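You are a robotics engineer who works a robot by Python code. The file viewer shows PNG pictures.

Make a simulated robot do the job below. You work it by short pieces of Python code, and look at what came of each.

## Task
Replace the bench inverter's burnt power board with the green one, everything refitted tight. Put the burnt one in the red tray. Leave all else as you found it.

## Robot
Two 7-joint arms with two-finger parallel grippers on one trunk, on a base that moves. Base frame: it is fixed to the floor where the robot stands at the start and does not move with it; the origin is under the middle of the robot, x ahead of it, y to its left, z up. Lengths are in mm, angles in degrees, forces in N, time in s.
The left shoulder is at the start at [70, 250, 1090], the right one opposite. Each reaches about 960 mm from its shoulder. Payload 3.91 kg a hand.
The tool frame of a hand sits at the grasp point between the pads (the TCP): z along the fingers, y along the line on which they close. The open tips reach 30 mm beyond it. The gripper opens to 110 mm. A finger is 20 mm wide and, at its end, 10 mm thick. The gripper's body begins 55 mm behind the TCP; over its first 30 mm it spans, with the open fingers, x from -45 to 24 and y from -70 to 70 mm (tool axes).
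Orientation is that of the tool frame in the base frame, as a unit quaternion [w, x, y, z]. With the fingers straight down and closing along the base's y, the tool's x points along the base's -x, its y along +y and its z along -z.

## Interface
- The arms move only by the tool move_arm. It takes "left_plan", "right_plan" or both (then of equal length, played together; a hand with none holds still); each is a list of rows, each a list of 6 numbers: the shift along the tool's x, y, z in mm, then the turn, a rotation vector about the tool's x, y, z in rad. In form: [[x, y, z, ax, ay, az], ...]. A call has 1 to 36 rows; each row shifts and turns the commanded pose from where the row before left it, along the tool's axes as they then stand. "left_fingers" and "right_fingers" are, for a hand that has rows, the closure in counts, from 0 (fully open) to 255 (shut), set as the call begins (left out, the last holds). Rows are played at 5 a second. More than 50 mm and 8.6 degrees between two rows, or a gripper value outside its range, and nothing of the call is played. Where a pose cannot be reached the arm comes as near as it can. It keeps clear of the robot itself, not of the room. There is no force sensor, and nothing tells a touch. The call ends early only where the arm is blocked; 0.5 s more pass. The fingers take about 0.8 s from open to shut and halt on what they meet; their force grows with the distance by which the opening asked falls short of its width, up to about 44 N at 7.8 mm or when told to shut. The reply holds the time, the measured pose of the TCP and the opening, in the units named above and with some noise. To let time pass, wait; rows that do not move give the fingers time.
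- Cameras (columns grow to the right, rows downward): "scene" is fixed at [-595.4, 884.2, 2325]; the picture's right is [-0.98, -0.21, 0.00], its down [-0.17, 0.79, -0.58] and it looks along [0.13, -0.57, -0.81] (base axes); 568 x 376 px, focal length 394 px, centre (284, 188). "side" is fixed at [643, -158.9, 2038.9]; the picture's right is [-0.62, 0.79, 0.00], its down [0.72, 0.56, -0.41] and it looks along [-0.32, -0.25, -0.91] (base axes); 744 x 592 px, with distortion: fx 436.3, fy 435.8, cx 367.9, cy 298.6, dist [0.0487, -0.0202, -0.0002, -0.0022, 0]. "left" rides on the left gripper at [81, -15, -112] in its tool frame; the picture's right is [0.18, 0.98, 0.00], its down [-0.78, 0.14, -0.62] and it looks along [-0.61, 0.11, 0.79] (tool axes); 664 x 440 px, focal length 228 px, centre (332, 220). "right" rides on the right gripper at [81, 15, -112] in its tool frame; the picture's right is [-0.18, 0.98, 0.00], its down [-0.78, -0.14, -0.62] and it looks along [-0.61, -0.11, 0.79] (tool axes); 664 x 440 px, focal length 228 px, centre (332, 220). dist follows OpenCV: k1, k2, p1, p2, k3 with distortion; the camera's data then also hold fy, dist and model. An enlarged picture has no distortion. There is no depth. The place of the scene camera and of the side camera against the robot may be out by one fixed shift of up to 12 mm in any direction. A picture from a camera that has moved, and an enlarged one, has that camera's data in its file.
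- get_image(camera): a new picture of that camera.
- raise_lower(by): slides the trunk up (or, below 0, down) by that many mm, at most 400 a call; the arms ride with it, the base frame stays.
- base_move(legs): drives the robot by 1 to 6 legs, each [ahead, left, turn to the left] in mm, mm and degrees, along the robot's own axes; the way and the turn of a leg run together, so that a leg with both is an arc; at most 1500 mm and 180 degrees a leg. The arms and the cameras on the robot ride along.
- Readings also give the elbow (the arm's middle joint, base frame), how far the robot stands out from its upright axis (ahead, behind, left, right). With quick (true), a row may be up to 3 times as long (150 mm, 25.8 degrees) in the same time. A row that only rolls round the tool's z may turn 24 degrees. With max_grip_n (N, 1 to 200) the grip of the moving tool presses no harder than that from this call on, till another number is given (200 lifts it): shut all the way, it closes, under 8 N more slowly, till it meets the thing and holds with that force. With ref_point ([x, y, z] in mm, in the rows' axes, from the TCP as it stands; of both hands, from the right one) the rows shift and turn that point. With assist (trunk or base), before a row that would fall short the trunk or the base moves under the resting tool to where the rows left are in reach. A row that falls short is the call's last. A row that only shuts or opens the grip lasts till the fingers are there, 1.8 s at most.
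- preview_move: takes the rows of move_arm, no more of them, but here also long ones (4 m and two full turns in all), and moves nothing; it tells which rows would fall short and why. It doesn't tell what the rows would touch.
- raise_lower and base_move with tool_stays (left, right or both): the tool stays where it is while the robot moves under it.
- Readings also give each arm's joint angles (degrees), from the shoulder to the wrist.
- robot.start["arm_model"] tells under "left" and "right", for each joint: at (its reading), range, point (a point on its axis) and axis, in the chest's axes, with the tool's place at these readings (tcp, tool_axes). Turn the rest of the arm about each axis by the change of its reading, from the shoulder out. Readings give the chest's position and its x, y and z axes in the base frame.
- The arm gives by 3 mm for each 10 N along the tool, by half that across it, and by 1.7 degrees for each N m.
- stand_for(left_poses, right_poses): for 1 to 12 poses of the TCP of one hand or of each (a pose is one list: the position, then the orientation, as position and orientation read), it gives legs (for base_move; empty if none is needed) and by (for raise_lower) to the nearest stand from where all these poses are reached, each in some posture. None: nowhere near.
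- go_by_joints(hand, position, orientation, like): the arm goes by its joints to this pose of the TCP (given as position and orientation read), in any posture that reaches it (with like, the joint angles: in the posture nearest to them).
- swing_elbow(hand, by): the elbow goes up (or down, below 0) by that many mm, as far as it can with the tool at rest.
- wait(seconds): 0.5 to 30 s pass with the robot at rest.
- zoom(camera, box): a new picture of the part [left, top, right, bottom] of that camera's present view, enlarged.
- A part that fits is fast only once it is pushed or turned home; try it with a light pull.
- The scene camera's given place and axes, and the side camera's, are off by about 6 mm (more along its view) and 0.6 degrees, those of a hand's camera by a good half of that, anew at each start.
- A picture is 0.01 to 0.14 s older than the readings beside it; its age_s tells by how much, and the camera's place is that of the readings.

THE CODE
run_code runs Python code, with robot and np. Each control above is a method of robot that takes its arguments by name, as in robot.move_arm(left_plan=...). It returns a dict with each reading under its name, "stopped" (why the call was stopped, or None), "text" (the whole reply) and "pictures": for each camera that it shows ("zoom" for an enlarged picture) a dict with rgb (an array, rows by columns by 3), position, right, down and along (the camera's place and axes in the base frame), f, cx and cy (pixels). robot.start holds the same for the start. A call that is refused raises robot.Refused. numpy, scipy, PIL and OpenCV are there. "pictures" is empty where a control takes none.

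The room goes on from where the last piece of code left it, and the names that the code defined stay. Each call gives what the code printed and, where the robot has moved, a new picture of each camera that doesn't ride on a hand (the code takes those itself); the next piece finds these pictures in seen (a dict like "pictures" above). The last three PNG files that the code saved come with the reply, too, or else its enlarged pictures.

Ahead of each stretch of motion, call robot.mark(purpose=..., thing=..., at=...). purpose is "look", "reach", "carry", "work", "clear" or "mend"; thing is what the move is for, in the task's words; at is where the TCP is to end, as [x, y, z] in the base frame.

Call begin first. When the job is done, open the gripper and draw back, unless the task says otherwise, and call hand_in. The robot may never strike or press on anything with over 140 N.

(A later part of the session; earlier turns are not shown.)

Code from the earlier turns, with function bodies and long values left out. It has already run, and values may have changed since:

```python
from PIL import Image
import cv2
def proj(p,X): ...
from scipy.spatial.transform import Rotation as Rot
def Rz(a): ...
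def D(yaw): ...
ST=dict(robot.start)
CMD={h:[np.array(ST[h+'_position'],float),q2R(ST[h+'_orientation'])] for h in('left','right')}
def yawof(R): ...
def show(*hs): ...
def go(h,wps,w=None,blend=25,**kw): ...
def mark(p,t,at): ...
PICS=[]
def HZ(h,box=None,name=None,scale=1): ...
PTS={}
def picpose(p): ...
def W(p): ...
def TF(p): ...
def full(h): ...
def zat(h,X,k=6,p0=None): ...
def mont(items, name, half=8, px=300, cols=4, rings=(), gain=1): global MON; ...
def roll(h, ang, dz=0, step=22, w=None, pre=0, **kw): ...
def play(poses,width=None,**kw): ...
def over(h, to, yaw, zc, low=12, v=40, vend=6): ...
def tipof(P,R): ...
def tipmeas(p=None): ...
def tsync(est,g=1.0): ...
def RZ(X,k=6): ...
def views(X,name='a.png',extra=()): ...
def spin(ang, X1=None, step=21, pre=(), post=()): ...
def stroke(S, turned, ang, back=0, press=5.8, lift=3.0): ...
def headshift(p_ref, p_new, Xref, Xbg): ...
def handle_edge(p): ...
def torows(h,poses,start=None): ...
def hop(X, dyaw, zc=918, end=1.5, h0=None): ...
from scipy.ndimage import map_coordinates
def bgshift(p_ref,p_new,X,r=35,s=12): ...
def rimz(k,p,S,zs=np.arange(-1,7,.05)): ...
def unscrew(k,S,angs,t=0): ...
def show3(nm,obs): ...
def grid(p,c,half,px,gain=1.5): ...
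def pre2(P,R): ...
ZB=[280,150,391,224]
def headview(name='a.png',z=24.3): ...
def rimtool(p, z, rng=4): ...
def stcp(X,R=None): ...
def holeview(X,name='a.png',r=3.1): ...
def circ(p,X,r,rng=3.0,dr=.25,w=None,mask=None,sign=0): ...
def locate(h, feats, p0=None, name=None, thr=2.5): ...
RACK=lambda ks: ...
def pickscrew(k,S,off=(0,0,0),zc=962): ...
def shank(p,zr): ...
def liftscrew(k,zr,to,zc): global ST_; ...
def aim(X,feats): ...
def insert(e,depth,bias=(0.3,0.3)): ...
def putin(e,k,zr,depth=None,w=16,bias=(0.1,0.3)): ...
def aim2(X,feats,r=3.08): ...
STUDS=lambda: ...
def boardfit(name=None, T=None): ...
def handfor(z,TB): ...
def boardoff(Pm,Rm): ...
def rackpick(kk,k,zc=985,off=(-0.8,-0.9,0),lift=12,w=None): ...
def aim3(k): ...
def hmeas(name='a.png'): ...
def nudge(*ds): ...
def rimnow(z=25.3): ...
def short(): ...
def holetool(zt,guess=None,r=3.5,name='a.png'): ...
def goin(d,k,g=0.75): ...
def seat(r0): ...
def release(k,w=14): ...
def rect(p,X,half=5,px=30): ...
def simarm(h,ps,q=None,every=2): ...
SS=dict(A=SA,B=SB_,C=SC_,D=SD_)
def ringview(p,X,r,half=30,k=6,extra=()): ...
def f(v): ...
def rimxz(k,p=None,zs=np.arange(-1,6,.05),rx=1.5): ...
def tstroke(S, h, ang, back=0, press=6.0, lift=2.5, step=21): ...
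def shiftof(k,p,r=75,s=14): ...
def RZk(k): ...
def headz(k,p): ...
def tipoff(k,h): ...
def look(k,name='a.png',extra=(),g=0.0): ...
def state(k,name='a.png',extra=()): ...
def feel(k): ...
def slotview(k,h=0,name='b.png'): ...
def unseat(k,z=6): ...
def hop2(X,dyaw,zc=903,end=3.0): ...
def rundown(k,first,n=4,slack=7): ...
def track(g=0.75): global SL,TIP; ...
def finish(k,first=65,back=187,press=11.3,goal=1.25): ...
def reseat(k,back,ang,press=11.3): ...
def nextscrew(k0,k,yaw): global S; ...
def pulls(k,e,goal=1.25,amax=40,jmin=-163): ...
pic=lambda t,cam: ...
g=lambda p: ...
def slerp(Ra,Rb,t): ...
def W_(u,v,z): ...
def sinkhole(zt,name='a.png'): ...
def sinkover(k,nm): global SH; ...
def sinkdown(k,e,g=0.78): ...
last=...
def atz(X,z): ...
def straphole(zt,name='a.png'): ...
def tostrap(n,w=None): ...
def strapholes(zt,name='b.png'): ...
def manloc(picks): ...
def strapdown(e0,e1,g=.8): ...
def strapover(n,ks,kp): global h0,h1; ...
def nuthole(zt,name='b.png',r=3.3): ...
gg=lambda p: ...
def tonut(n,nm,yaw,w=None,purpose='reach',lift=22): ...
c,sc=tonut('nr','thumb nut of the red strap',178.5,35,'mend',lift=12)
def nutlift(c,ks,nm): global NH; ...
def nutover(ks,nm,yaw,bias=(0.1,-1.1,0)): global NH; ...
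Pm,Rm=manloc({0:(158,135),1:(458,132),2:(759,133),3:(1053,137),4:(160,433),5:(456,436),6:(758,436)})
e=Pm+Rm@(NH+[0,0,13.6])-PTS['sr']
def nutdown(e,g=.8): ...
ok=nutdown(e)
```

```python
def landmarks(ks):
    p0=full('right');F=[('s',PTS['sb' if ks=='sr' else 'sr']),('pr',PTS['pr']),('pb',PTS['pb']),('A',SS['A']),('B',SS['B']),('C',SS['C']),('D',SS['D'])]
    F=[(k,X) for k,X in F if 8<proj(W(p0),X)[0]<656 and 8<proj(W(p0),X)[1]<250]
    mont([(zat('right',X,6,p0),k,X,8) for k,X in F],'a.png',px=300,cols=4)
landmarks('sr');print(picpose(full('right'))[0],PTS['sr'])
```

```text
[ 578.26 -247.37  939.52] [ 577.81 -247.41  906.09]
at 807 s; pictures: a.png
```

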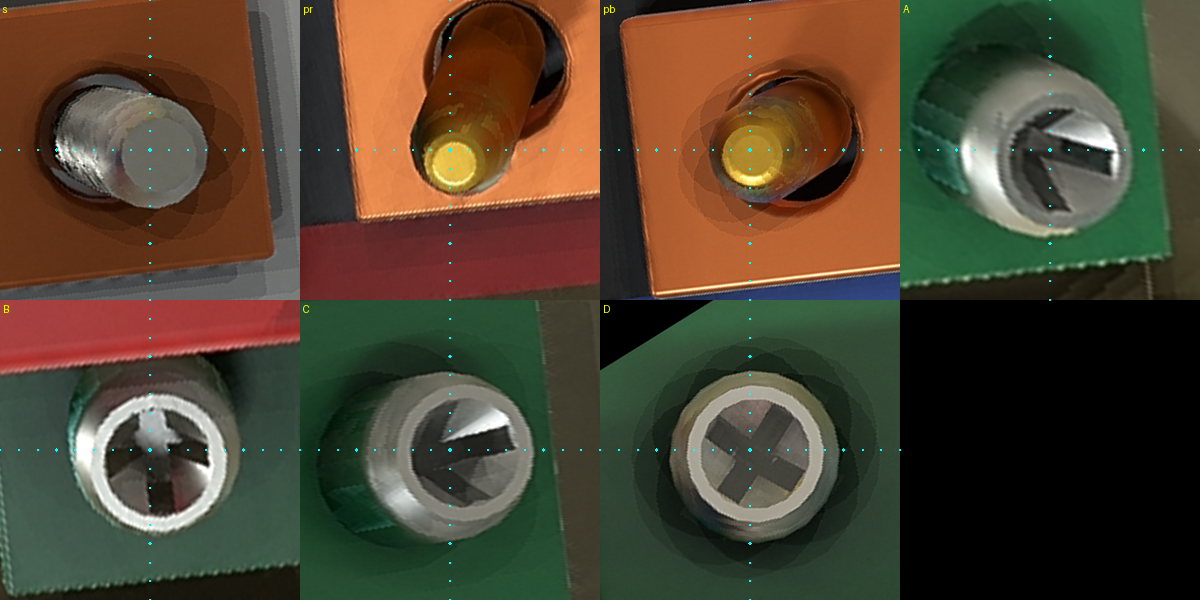

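```python
Pm,Rm=manloc({0:(159,156),1:(452,164),2:(752,156),3:(1063,160),4:(158,462),5:(463,453),6:(754,453)})
e=Pm+Rm@(NH+[0,0,13.6])-PTS['sr'];print('nut-stud',e)
```

```text
[ 0.24  0.34 -0.72] [-0.09 -0.   -0.  ] [ 0.1 -0.3  0.3 -0.5 -0.4  0.2  0.4 -0.  -0.8 -0.2  0.2  0.   0.2  0.6]
nut-stud [ 0.61  0.11 -1.08]
at 807 s; pictures: none, as the robot has not moved
```

```python
def nspin(ang,d=(0,0,0),step=22,pre=()):
    # clockwise by ang about the nut's axis, shifting by d
    P,R=CMD['right'];ps=[(P+np.array(x,float),R) for x in pre];X0=(ps[-1][0] if ps else P)+R@NH;n=int(np.ceil(abs(ang)/step))
    for t in np.arange(1,n+1)/n:
        Rn=R@Rz(ang*t);ps.append((X0+np.array(d,float)*t-Rn@NH,Rn))
    return ps
mark('work','thumb nut of the red strap',PTS['sr']+[0,0,25])
play({'right':nspin(30,(0,0,-1.0),step=10,pre=[[-.45,-.1,1.6]])});show('right');s=short();print('short',s,'nut top',picpose(full('right'))[0][2]-NH[2],nuthole(NH[2]))
```

```text
right t 808.2 P [ 579.3 -248.6  937.3] dP [ 1.11 -0.49  0.84] dR [-0.02, 0.23, -0.18] yaw -168.2 w 22.4 q [91.5, 30.4, -85.5, 113.1, 93.1, -94.3, -129.1] elb [388.2, -564.8, 1097.6]
short 0.5565543172779144 nut top 916.8208303818366 (array([-0.25, -0.15, 20.2 ]), 9.0)
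at 808 s; pictures: scene, side, b.png
```

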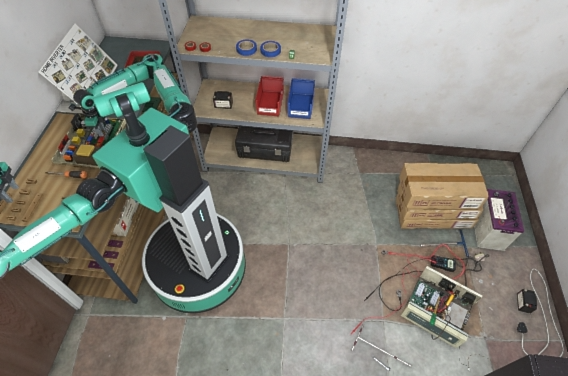

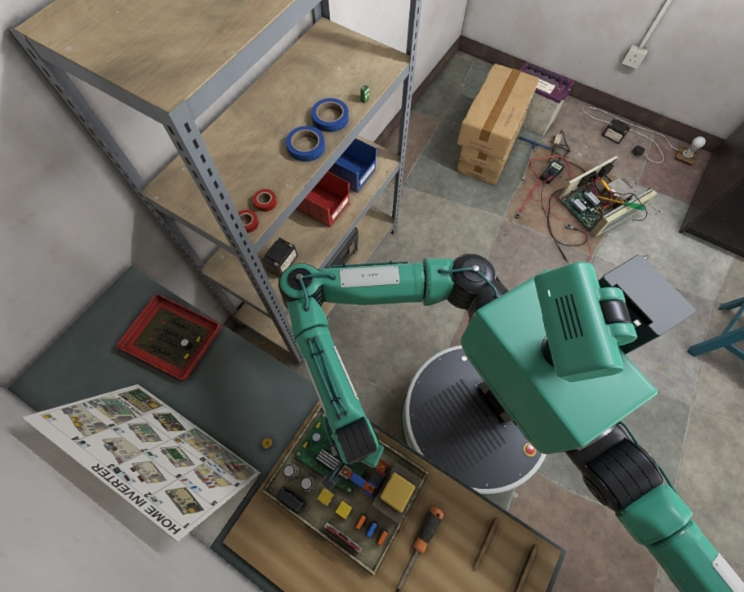

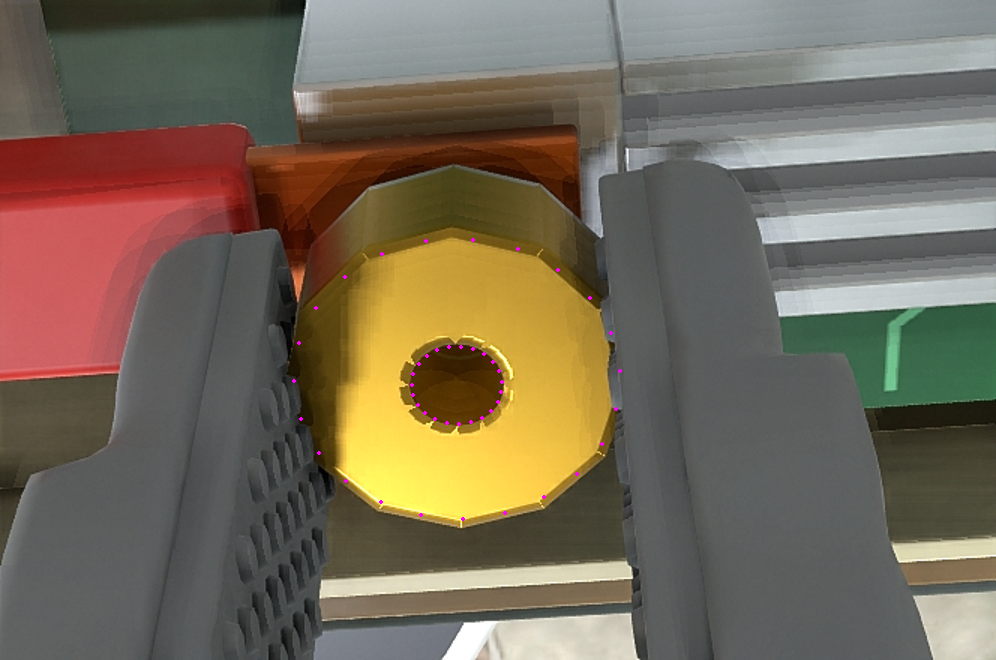

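```python
c=list(CMD['right']);ps=nspin(66,(0,0,-5.7),step=17);CMD['right']=list(ps[-1]);ps+=nspin(222,(0,0,-.55),step=20.5);CMD['right']=c
play({'right':ps});show('right');s=short();n2,sc=nuthole(NH[2]);print('short',s,'nut top',picpose(full('right'))[0][2]-NH[2],n2,sc)
```

```text
right t 811.7 P [ 578.3 -248.   931.2] dP [ 0.29 -0.13  0.99] dR [-0.09, -0.08, -0.32] yaw -96.3 w 22.4 q [96.3, 30.6, -92.2, 113.4, 95.1, -88.8, 158.7] elb [386.0, -568.0, 1129.1]
short 1.175284814299971 nut top 911.1895608788586 [-0.25 -0.1  20.2 ] 7.1
at 812 s; pictures: scene, side, b.png
```

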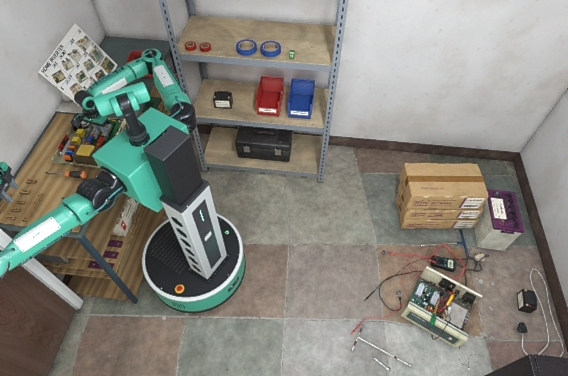

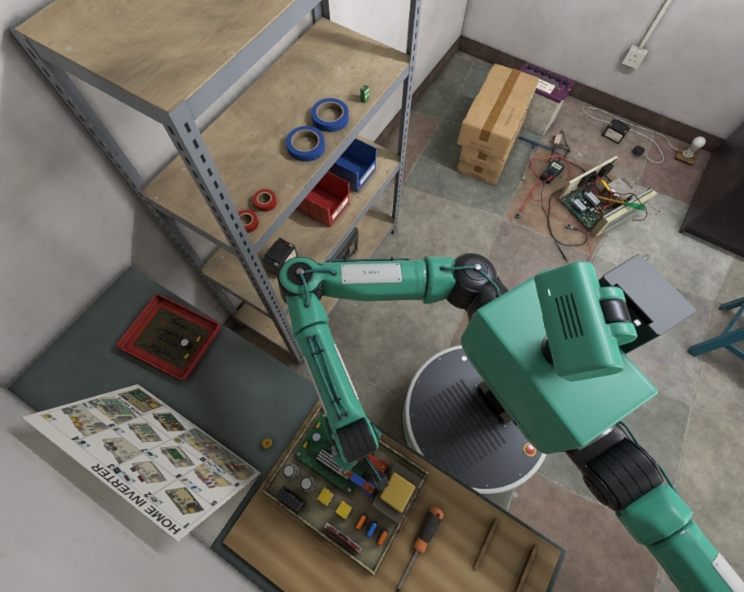

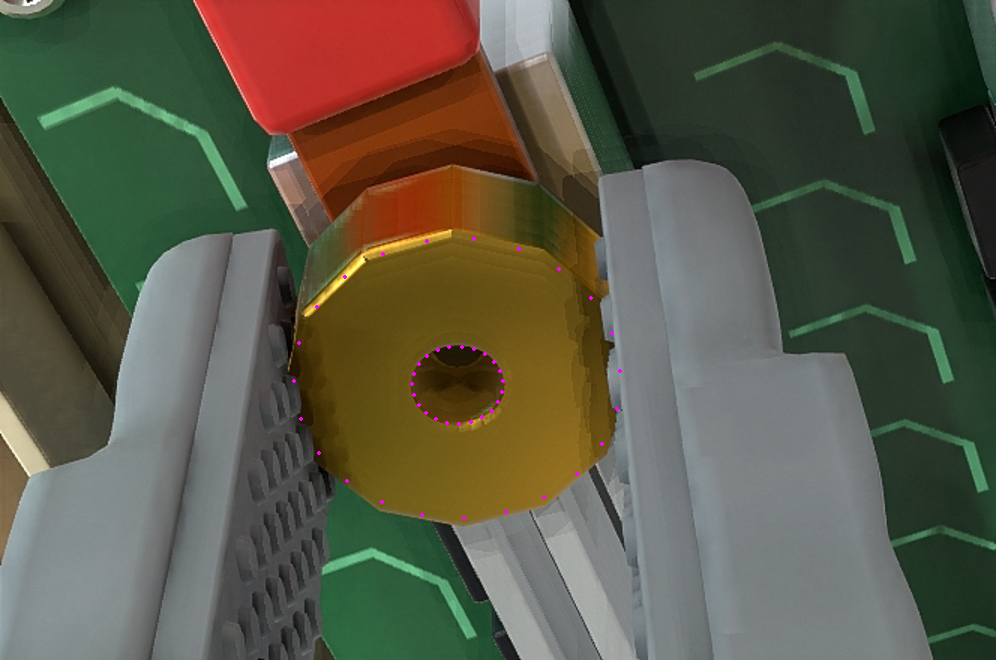

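```python
def lag():
    p=full('right');Pm,Rm=picpose(p);e=np.degrees(Rot.from_matrix(Rm@CMD['right'][1].T).as_rotvec());return Pm,e
def nutlook(ks,name='b.png'):
    Pm,e=lag();p=HZ('right',ZB);q=TF(p)
    # the nut is on the stud's axis: its hole gives the height
    P,R=picpose(p);best=(-1,)
    c,sc=circ(p,[0,0,22],3.3,rng=2.5,w=q,sign=1,dr=.3)
    print('P',Pm,'dP',Pm-CMD['right'][0],'lag',e,'w',ST['right_gripper_width'],'j7',ST['right_joint angles'][6],'hole',c,round(sc,1))
    u,v=np.round(proj(q,c)).astype(int);im=np.clip(p['rgb'][v-150:v+110,u-130:u+130]*1.7,0,255).astype(np.uint8)
    return e[2],cv2.resize(im,None,fx=1.5,fy=1.5,interpolation=cv2.INTER_CUBIC)
def regrip(back,zg=931.4):
    P,R=CMD['right'];roll('right',back,dz=zg-P[2],step=23.6,w=33,pre=1)
def turnin(ang,step=22):
    roll('right',-ang,dz=-ang/360-.2,step=step,w=0,pre=2,max_grip_n=200)
ims=[nutlook('sr')[1]]
regrip(324);turnin(326);e,im=nutlook('sr');ims.append(im)
regrip(326);turnin(326);e,im=nutlook('sr');ims.append(im)
Image.fromarray(np.hstack(ims)).save('a.png')
```

```text
P [ 577.55 -248.57  931.39] dP [-0.47 -0.7   1.18] lag [-0.12 -0.07 -0.32] w 22.4 j7 158.7 hole [-1.35 -0.3  22.  ] 7.1
P [ 578.23 -247.39  930.66] dP [0.22 0.48 0.36] lag [-0.01  0.17 -0.19] w 22.9 j7 160.5 hole [-1.7  -0.25 22.  ] 7.3
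P [ 577.9  -247.11  931.22] dP [-0.12  0.77  0.92] lag [-0.03 -0.12 -0.18] w 23.7 j7 160.7 hole [-1.4  -0.15 22.  ] 7.3
at 828 s; pictures: scene, side, a.png
```

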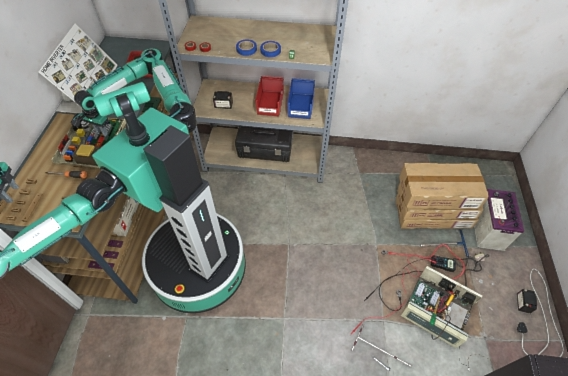

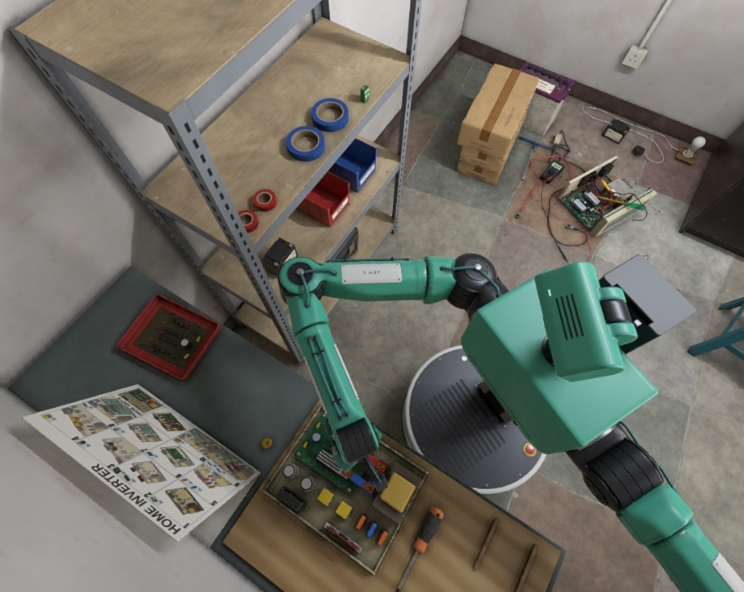

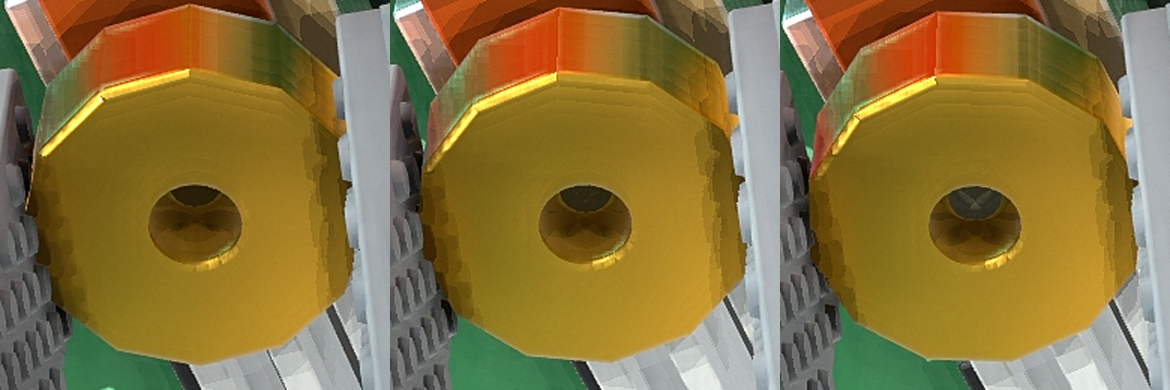

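```python
def holecrop(p,gain=1.9):
    q=TF(p);c,sc=circ(p,[0,0,22],3.3,rng=2.8,w=q,sign=1,dr=.3);u,v=proj(q,c)
    M=np.array([[4,0,200-4*u+1.5],[0,4,200-4*v+1.5]]);im=cv2.warpAffine(np.clip(p['rgb']*gain,0,255).astype(np.uint8),M,(400,400),flags=cv2.INTER_CUBIC)
    for y in range(100,320,20): cv2.line(im,(0,y),(12 if y%100 else 30,y),(0,255,255),1)
    return im
o=[p for p in PICS if p['cam']=='right' and p['t'] in(9.6,10.2,66.9) and p['f']>1000];print([(p['t'],p['cx'],p['cy']) for p in o])
TIGHT=[holecrop(p) for p in o[:3]]
Image.fromarray(np.hstack(TIGHT+[holecrop(HZ('right',ZB))])).save('a.png')
```

```text
[(9.6, 311.2, 416.2), (10.2, 311.2, 416.2), (66.9, 311.2, 416.2)]
at 828 s; pictures: a.png
```

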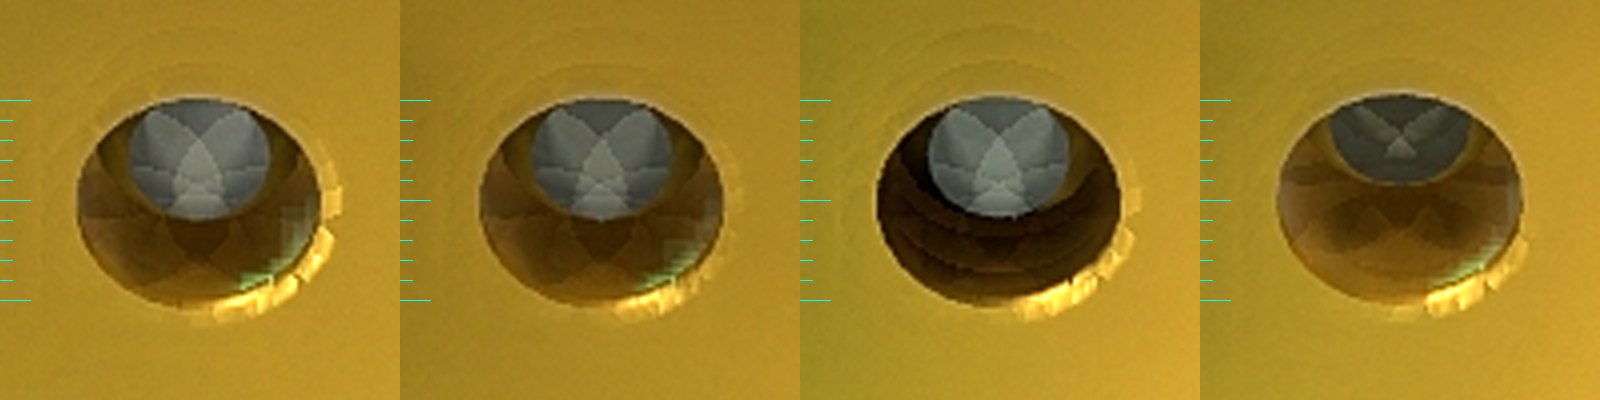

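```python
def nfeel():
    Pm,e=lag();print('yaw %.1f'%yawof(CMD['right'][1]),'dP',Pm-CMD['right'][0],'lag',e,'w',ST['right_gripper_width'],'j7',ST['right_joint angles'][6]);return e[2],holecrop(HZ('right',ZB))
regrip(326);turnin(326);e,im=nfeel();ims=[TIGHT[1],im]
regrip(326,931.2);turnin(286);e,im=nfeel();ims.append(im)
if e<0.6:
    roll('right',-40,dz=-.1,step=14);e,im=nfeel();ims.append(im)
Image.fromarray(np.hstack(ims)).save('a.png');HZ('right',ZB,'b.png',1.3);
```

```text
yaw -98.0 dP [0.56 0.95 0.94] lag [0.21 0.01 0.08] w 23.2 j7 159.9
yaw -58.0 dP [-0.25  0.86  0.36] lag [ 0.07 -0.12  0.47] w 22.1 j7 119.8
yaw -98.0 dP [0.13 0.04 0.73] lag [-0.03  0.17 -0.18] w 22.5 j7 160.3
at 844 s; pictures: scene, side, a.png, b.png
```

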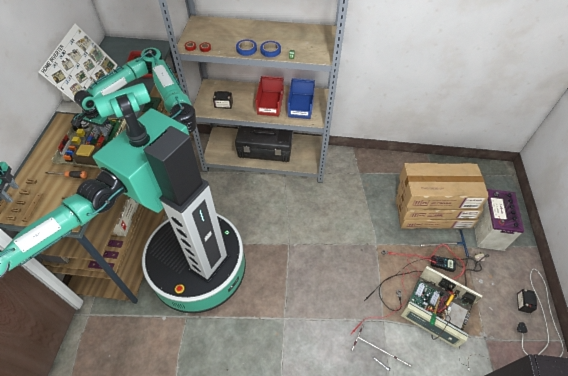

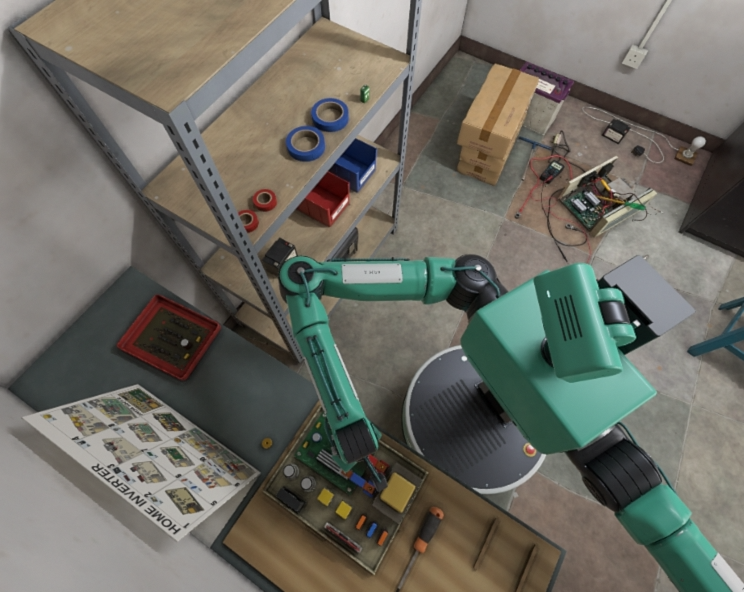

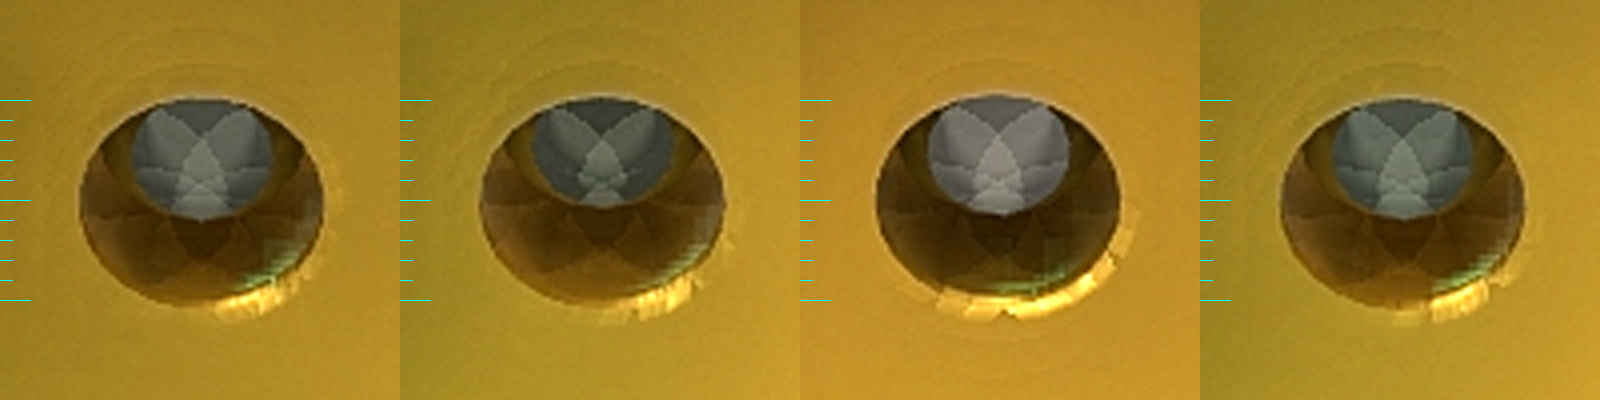

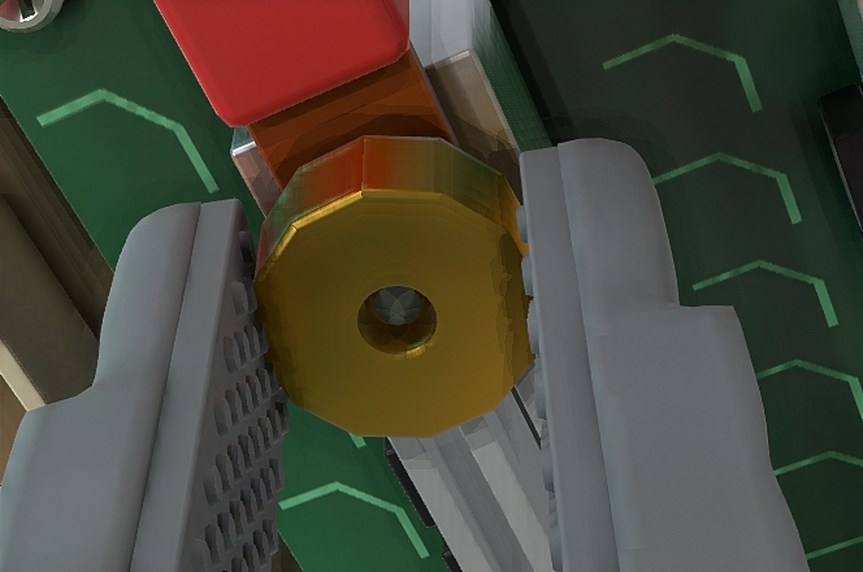

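```python
def nutmeasure(p):
    q=TF(p);c,sc=circ(p,[0,0,22],3.25,rng=2.8,w=q,sign=1,dr=.2)
    g=cv2.GaussianBlur(p['rgb'].astype(np.float32),(0,0),.6);bl=g[...,2]/(g[...,0]+10)
    t=np.linspace(0,2*np.pi,90,endpoint=False);ci=np.stack([np.cos(t),np.sin(t),0*t],1);cb=ci[np.cos(t)<0.2]
    sm=lambda im,X:(lambda a:map_coordinates(im,[a[:,1]-.5,a[:,0]-.5],order=1))(proj(q,X))
    # sub-pixel centre of the hole
    gr=g.mean(2)
    from scipy.optimize import minimize
    r=minimize(lambda v:-(np.sqrt(np.abs(sm(gr,c+[v[0],v[1],0]+ci*(v[2]+.15))-sm(gr,c+[v[0],v[1],0]+ci*(v[2]-.15))))).mean(),[0,0,3.25],method='Nelder-Mead',options=dict(initial_simplex=[[0,0,3.25],[.1,0,3.25],[0,.1,3.25],[0,0,3.35]]))
    c=c+[r.x[0],r.x[1],0];best=(-9,)
    for dy in np.arange(-.3,.31,.1):
        for d in np.arange(.5,7,.02):
            X=c+[0,dy,d];s=(sm(bl,X+cb*1.78)-sm(bl,X+cb*2.05)).mean()
            if s>best[0]: best=(s,d,dy)
    # corners: radius of the top face's near edge against angle
    th=np.radians(np.arange(-62,63,1.));rs=np.arange(11.0,13.3,.03);R_=[]
    for a in th:
        v=np.linalg.norm(np.gradient(np.stack([sm(g[...,j],c+np.outer(rs,[np.cos(a+np.pi),np.sin(a+np.pi),0])) for j in range(3)],1),axis=0),axis=1);R_.append(rs[v.argmax()])
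    R_=np.array(R_);ok=np.abs(R_-np.median(R_))<.4;A=np.stack([np.cos(12*th),np.sin(12*th),np.ones_like(th),th,th*th],1)
    k=np.linalg.lstsq(A[ok],R_[ok],rcond=None)[0];ph=np.degrees(np.arctan2(k[1],k[0]))/12
    yaw=yawof(picpose(p)[1]);return round(best[1],2),round(ph%30,1),round((yaw-ph)%30,1),round(float(np.hypot(k[0],k[1])),2),round(yaw,1),p['w']
for p in PICS:
    if p['cam']=='right' and p['f']>1000 and abs(p['cy']-416.2)<1 and abs(p['cx']-311.2)<1 and (p['t']>811 or p['t'] in(9.6,10.2,12.2,14.6,66.9)):
        if p['t']!=last: print(p['t'],nutmeasure(p))
        last=p['t']
```

```text
9.6 (np.float64(2.36), np.float64(19.7), np.float64(5.6), 0.17, np.float64(-94.7), 33.9)
10.2 (np.float64(2.3), np.float64(19.4), np.float64(5.9), 0.16, np.float64(-94.7), 23.4)
12.2 (np.float64(2.64), np.float64(19.1), np.float64(6.5), 0.17, np.float64(25.7), 23.4)
14.6 (np.float64(3.28), np.float64(18.5), np.float64(6.8), 0.17, np.float64(-124.7), 23.2)
66.9 (np.float64(2.2), np.float64(20.4), np.float64(5.0), 0.14, np.float64(-94.7), 34.0)
811.7 (np.float64(5.44), np.float64(8.5), np.float64(15.1), 0.19, np.float64(-96.3), 22.4)
819.8 (np.float64(5.5), np.float64(1.5), np.float64(20.3), 0.18, np.float64(-98.2), 22.9)
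827.7 (np.float64(3.9), np.float64(28.0), np.float64(23.8), 0.14, np.float64(-98.2), 23.7)
835.5 (np.float64(2.88), np.float64(23.2), np.float64(28.9), 0.12, np.float64(-97.9), 23.2)
843.3 (np.float64(2.36), np.float64(8.3), np.float64(24.1), 0.17, np.float64(-57.5), 22.1)
844.2 (np.float64(2.36), np.float64(27.5), np.float64(24.3), 0.13, np.float64(-98.2), 22.5)
at 844 s; pictures: none, as the robot has not moved
```

```python
def pullcheck():
    nudge([0,0,3.0]);m=nutmeasure(HZ('right',ZB));print('pull: short',short(),m);return m[0]<2.6
assert pullcheck()
P,R=CMD['right'];mark('clear','thumb nut of the red strap',P+[0,0,40]);play({'right':[(P-[0,0,1.5],R)]*2},{'right':35})
c,sc=tonut('nb','thumb nut of the blue strap',60,lift=16)
```

```text
right t 844.6 P [ 578.4 -247.7  931.2] dP [ 0.39  0.17 -1.91] dR [0.01, 0.16, -0.19] yaw -98.2 w 22.5 q [98.0, 30.6, -93.4, 113.2, 96.5, -87.9, 160.3] elb [385.2, -563.3, 1131.6]
pull: short -2.2990088343904063 (np.float64(2.5), np.float64(27.7), np.float64(24.2), 0.13, np.float64(-98.2), 22.5)
right t 850.8 P [ 708.1 -445.7  872.2] dP [ 1.35  1.04 -1.2 ] dR [0.11, -0.2, 0.26] yaw 60.3 w 35.0 q [88.4, 35.4, -90.4, 81.2, 88.9, -88.1, -34.6] elb [363.8, -586.0, 1076.4]
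[ 0.2   0.7  19.38] 11.3
at 851 s; pictures: scene, side, b.png
```

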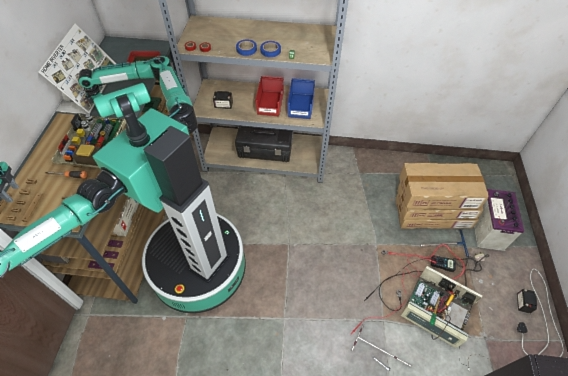

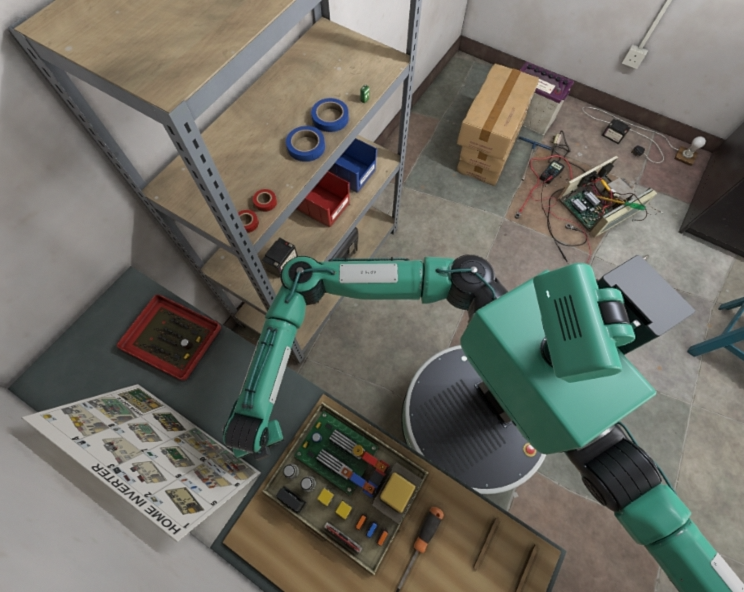

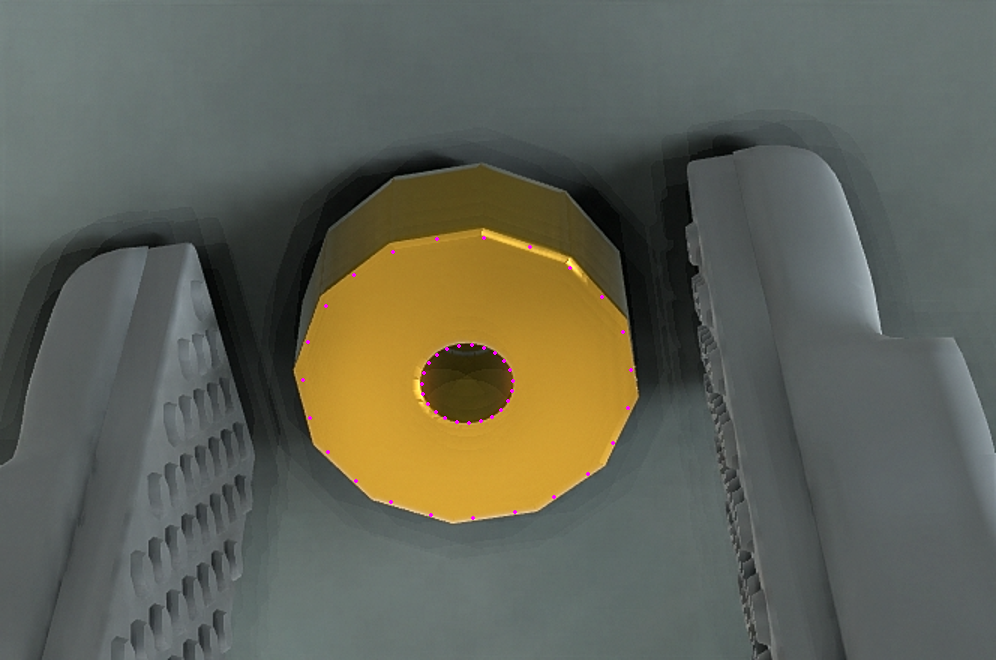

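```python
ok=nutlift(np.array([c[0]*.5,c[1],c[2]+.2]),'sb','thumb nut of the blue strap');print(ok)
assert ok
nutover('sb','thumb nut of the blue strap',214,bias=(0.3,-0.6,0))
```

```text
right t 852.0 P [ 707.9 -445.4  872.6] dP [ 1.58  1.18 -0.5 ] dR [0.04, 0.16, 0.26] yaw 60.3 w 23.0 q [88.4, 35.3, -90.4, 81.1, 88.9, -88.4, -34.6] elb [361.5, -588.3, 1074.0]
[-0.25  0.05 19.7 ] 11.1
right t 853.0 P [ 708.  -446.3  892.3] dP [ 1.68  0.28 -0.8 ] dR [0.04, 0.16, 0.26] yaw 60.3 w 23.0 q [89.7, 35.4, -89.5, 81.2, 89.7, -90.1, -34.5] elb [359.2, -586.6, 1081.3]
[-0.25  0.05 19.7 ] 11.2
True
right t 858.5 P [ 635.1 -240.9  944. ] dP [1.04 0.94 1.59] dR [0.04, 0.25, 0.08] yaw -145.9 w 23.0 q [91.7, 25.1, -84.8, 102.2, 92.8, -95.5, -156.9] elb [412.6, -539.5, 1100.8]
[-0.2   0.15 19.7 ] 9.2
at 858 s; pictures: scene, side, c.png, b.png, a.png
```

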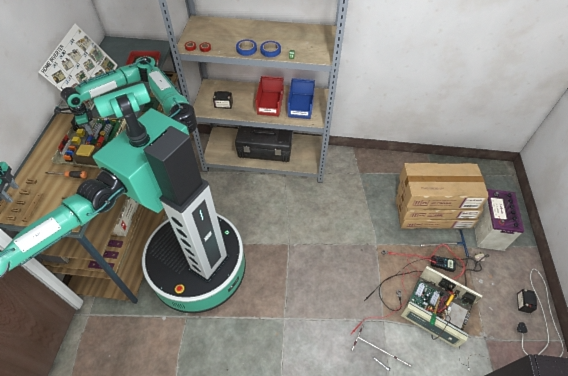

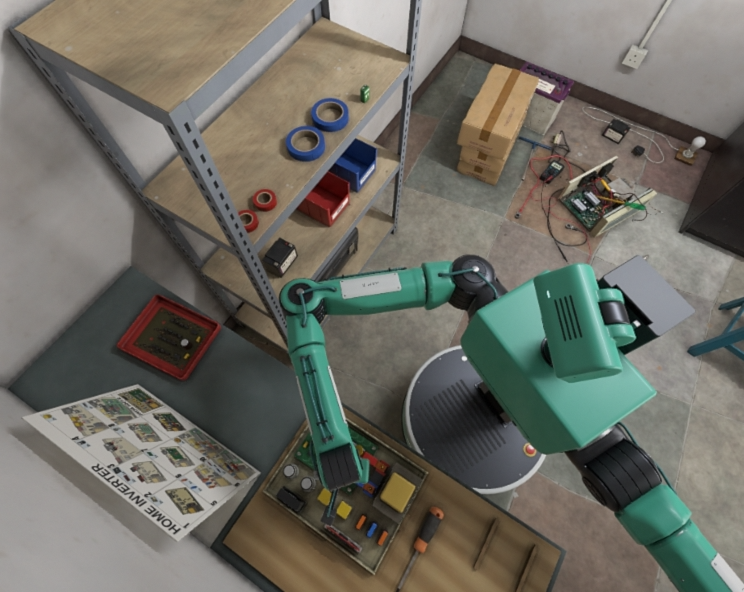

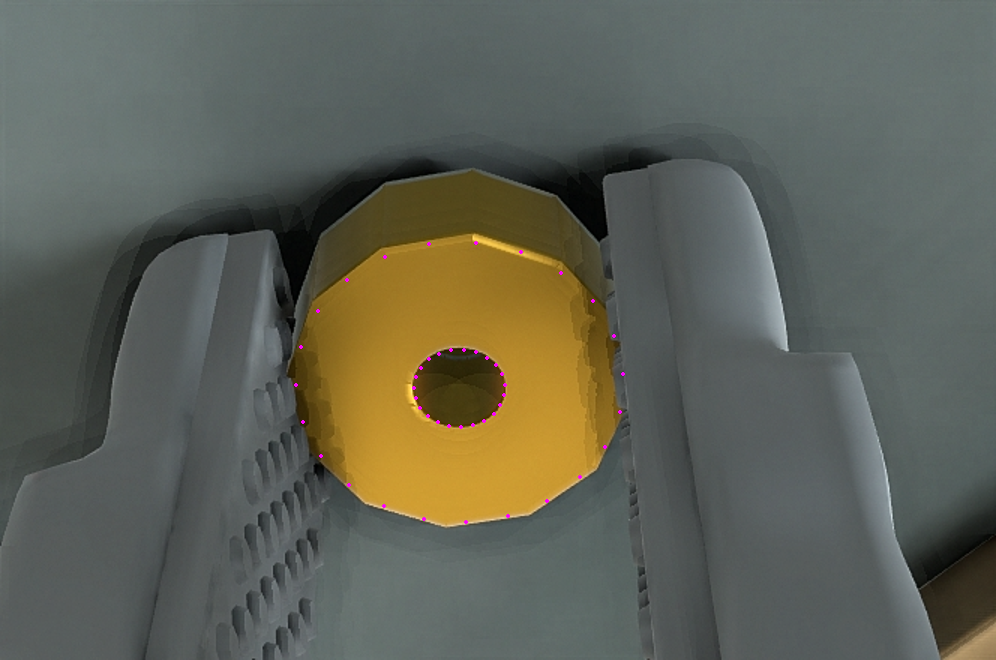

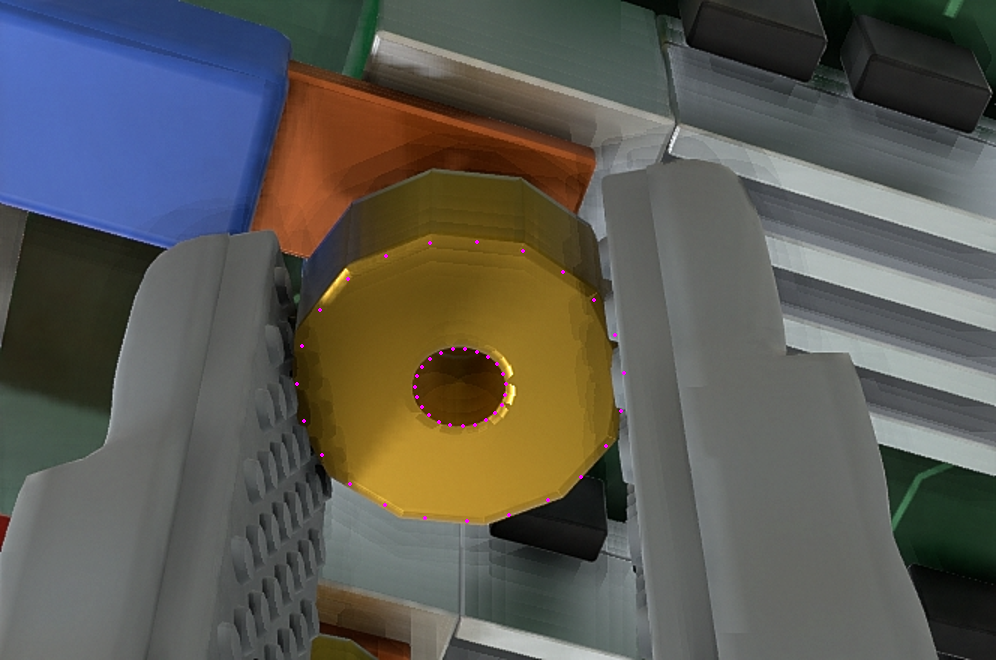

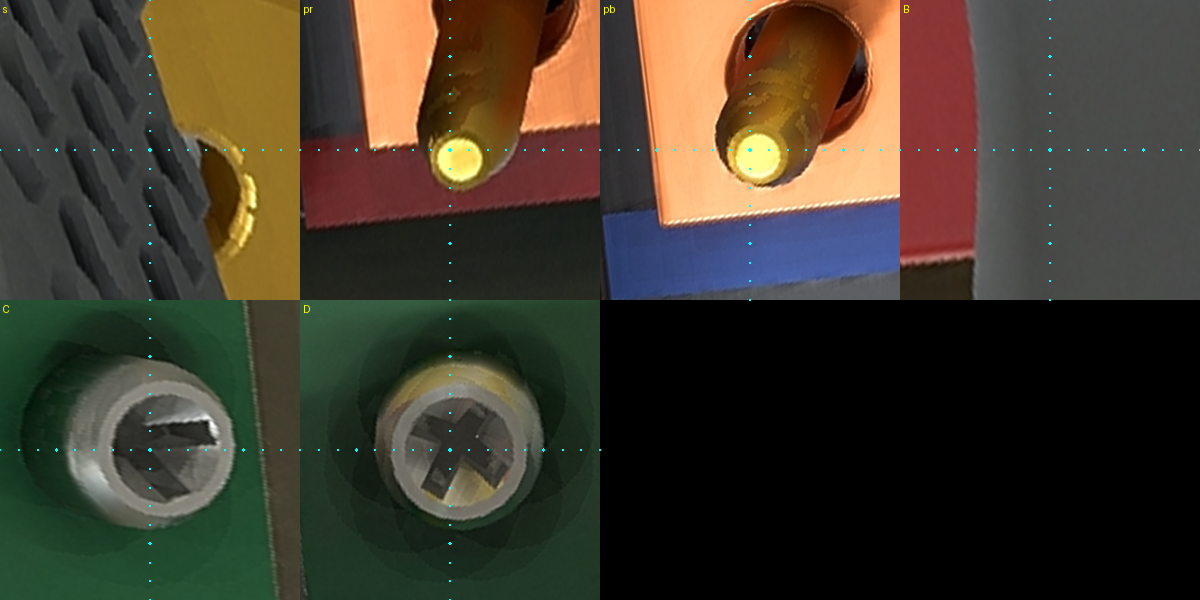

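```python
Pm,Rm=manloc({1:(459,160),2:(757,157),4:(167,448),5:(459,452)})
e=Pm+Rm@(NH+[0,0,13.6])-PTS['sb'];print('nut-stud',e)
assert np.hypot(*e[:2])<2.5
mark('work','thumb nut of the blue strap',PTS['sb']+[0,0,25])
cc=np.array([-e[0]*.75,-e[1]*.75,0])
play({'right':nspin(36,(0,0,-3.5),step=9,pre=[cc*.8+[0,0,-(e[2]-1.3)],cc+[0,0,-(e[2]-.1)]])});show('right');s=short()
print('short',s,'nut top',picpose(full('right'))[0][2]-NH[2],nuthole(NH[2]))
```

```text
[-0.04  0.53 -0.55] [-0.02  0.01 -0.06] [-0.1 -0.   0.1 -0.3 -0.   0.1  0.   0.2]
nut-stud [0.64 0.71 3.2 ]
right t 860.1 P [ 633.8 -241.4  935.5] dP [ 0.1   1.06 -0.31] dR [-0.11, 0.12, 0.17] yaw 178.2 w 22.6 q [91.8, 25.3, -85.4, 102.3, 92.7, -94.9, -121.2] elb [415.9, -539.0, 1096.4]
short 0.25517516239290217 nut top 916.3616280013194 (array([-0.4,  0.1, 19.7]), 11.0)
at 860 s; pictures: scene, side, b.png
```

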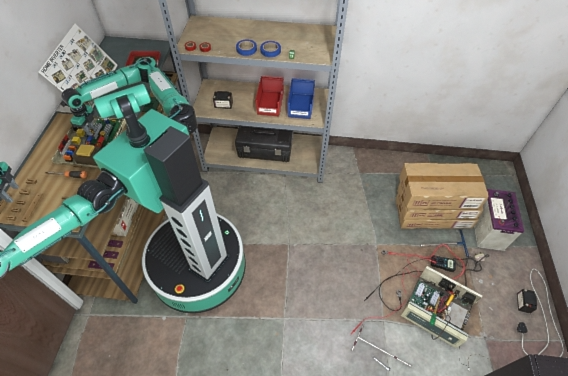

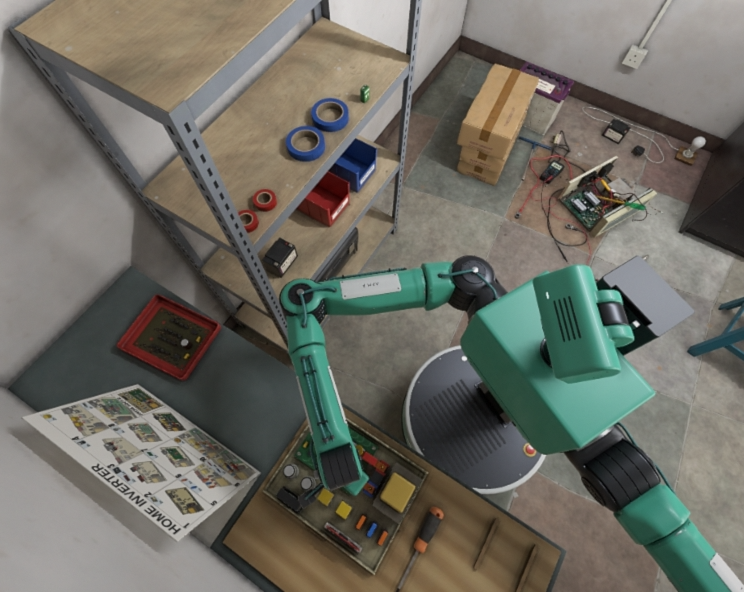

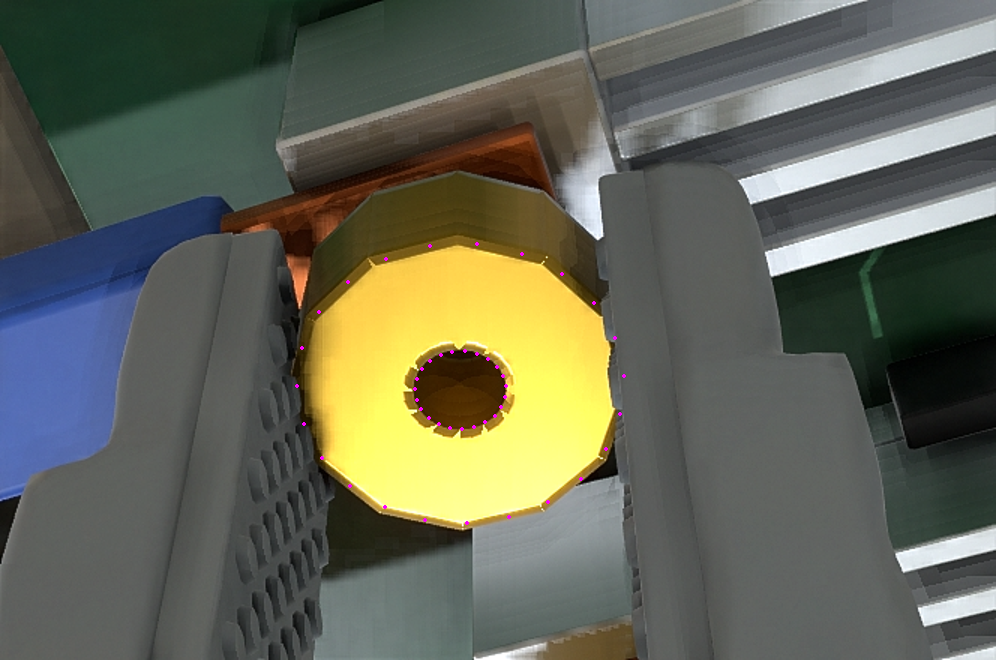

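```python
c=list(CMD['right']);ps=nspin(60,(0,0,-5.3),step=17);CMD['right']=list(ps[-1]);ps+=nspin(221,(0,0,-.55),step=20.5);CMD['right']=c
play({'right':ps});e,im=nfeel();ims=[im];m=nutmeasure(HZ('right',ZB));print(m)
assert 4.5<m[0]<6.6
for i in range(3):
    d0=m[0];regrip(324 if i==0 else 326);turnin(326);e,im=nfeel();ims.append(im);m=nutmeasure(HZ('right',ZB));print(m)
    if m[0]<2.7: break
Image.fromarray(np.hstack(ims)).save('a.png')
```

```text
yaw -103.0 dP [0.66 1.28 1.15] lag [0.12 0.02 0.38] w 22.6 j7 159.6
(np.float64(5.36), np.float64(9.0), np.float64(8.4), 0.2, np.float64(-102.6), 22.6)
yaw -105.0 dP [-0.04 -0.03  0.58] lag [-0.21  0.06  0.17] w 23.1 j7 161.8
(np.float64(5.1), np.float64(2.0), np.float64(13.2), 0.17, np.float64(-104.8), 23.1)
yaw -105.0 dP [-0.32  0.66  0.45] lag [-0.13 -0.17  0.32] w 23.5 j7 161.8
(np.float64(3.94), np.float64(27.8), np.float64(17.5), 0.15, np.float64(-104.7), 23.5)
yaw -105.0 dP [0.24 0.59 0.47] lag [-0.16 -0.1   0.27] w 23.7 j7 161.9
(np.float64(2.84), np.float64(24.4), np.float64(20.8), 0.14, np.float64(-104.7), 23.7)
at 887 s; pictures: scene, side, a.png
```

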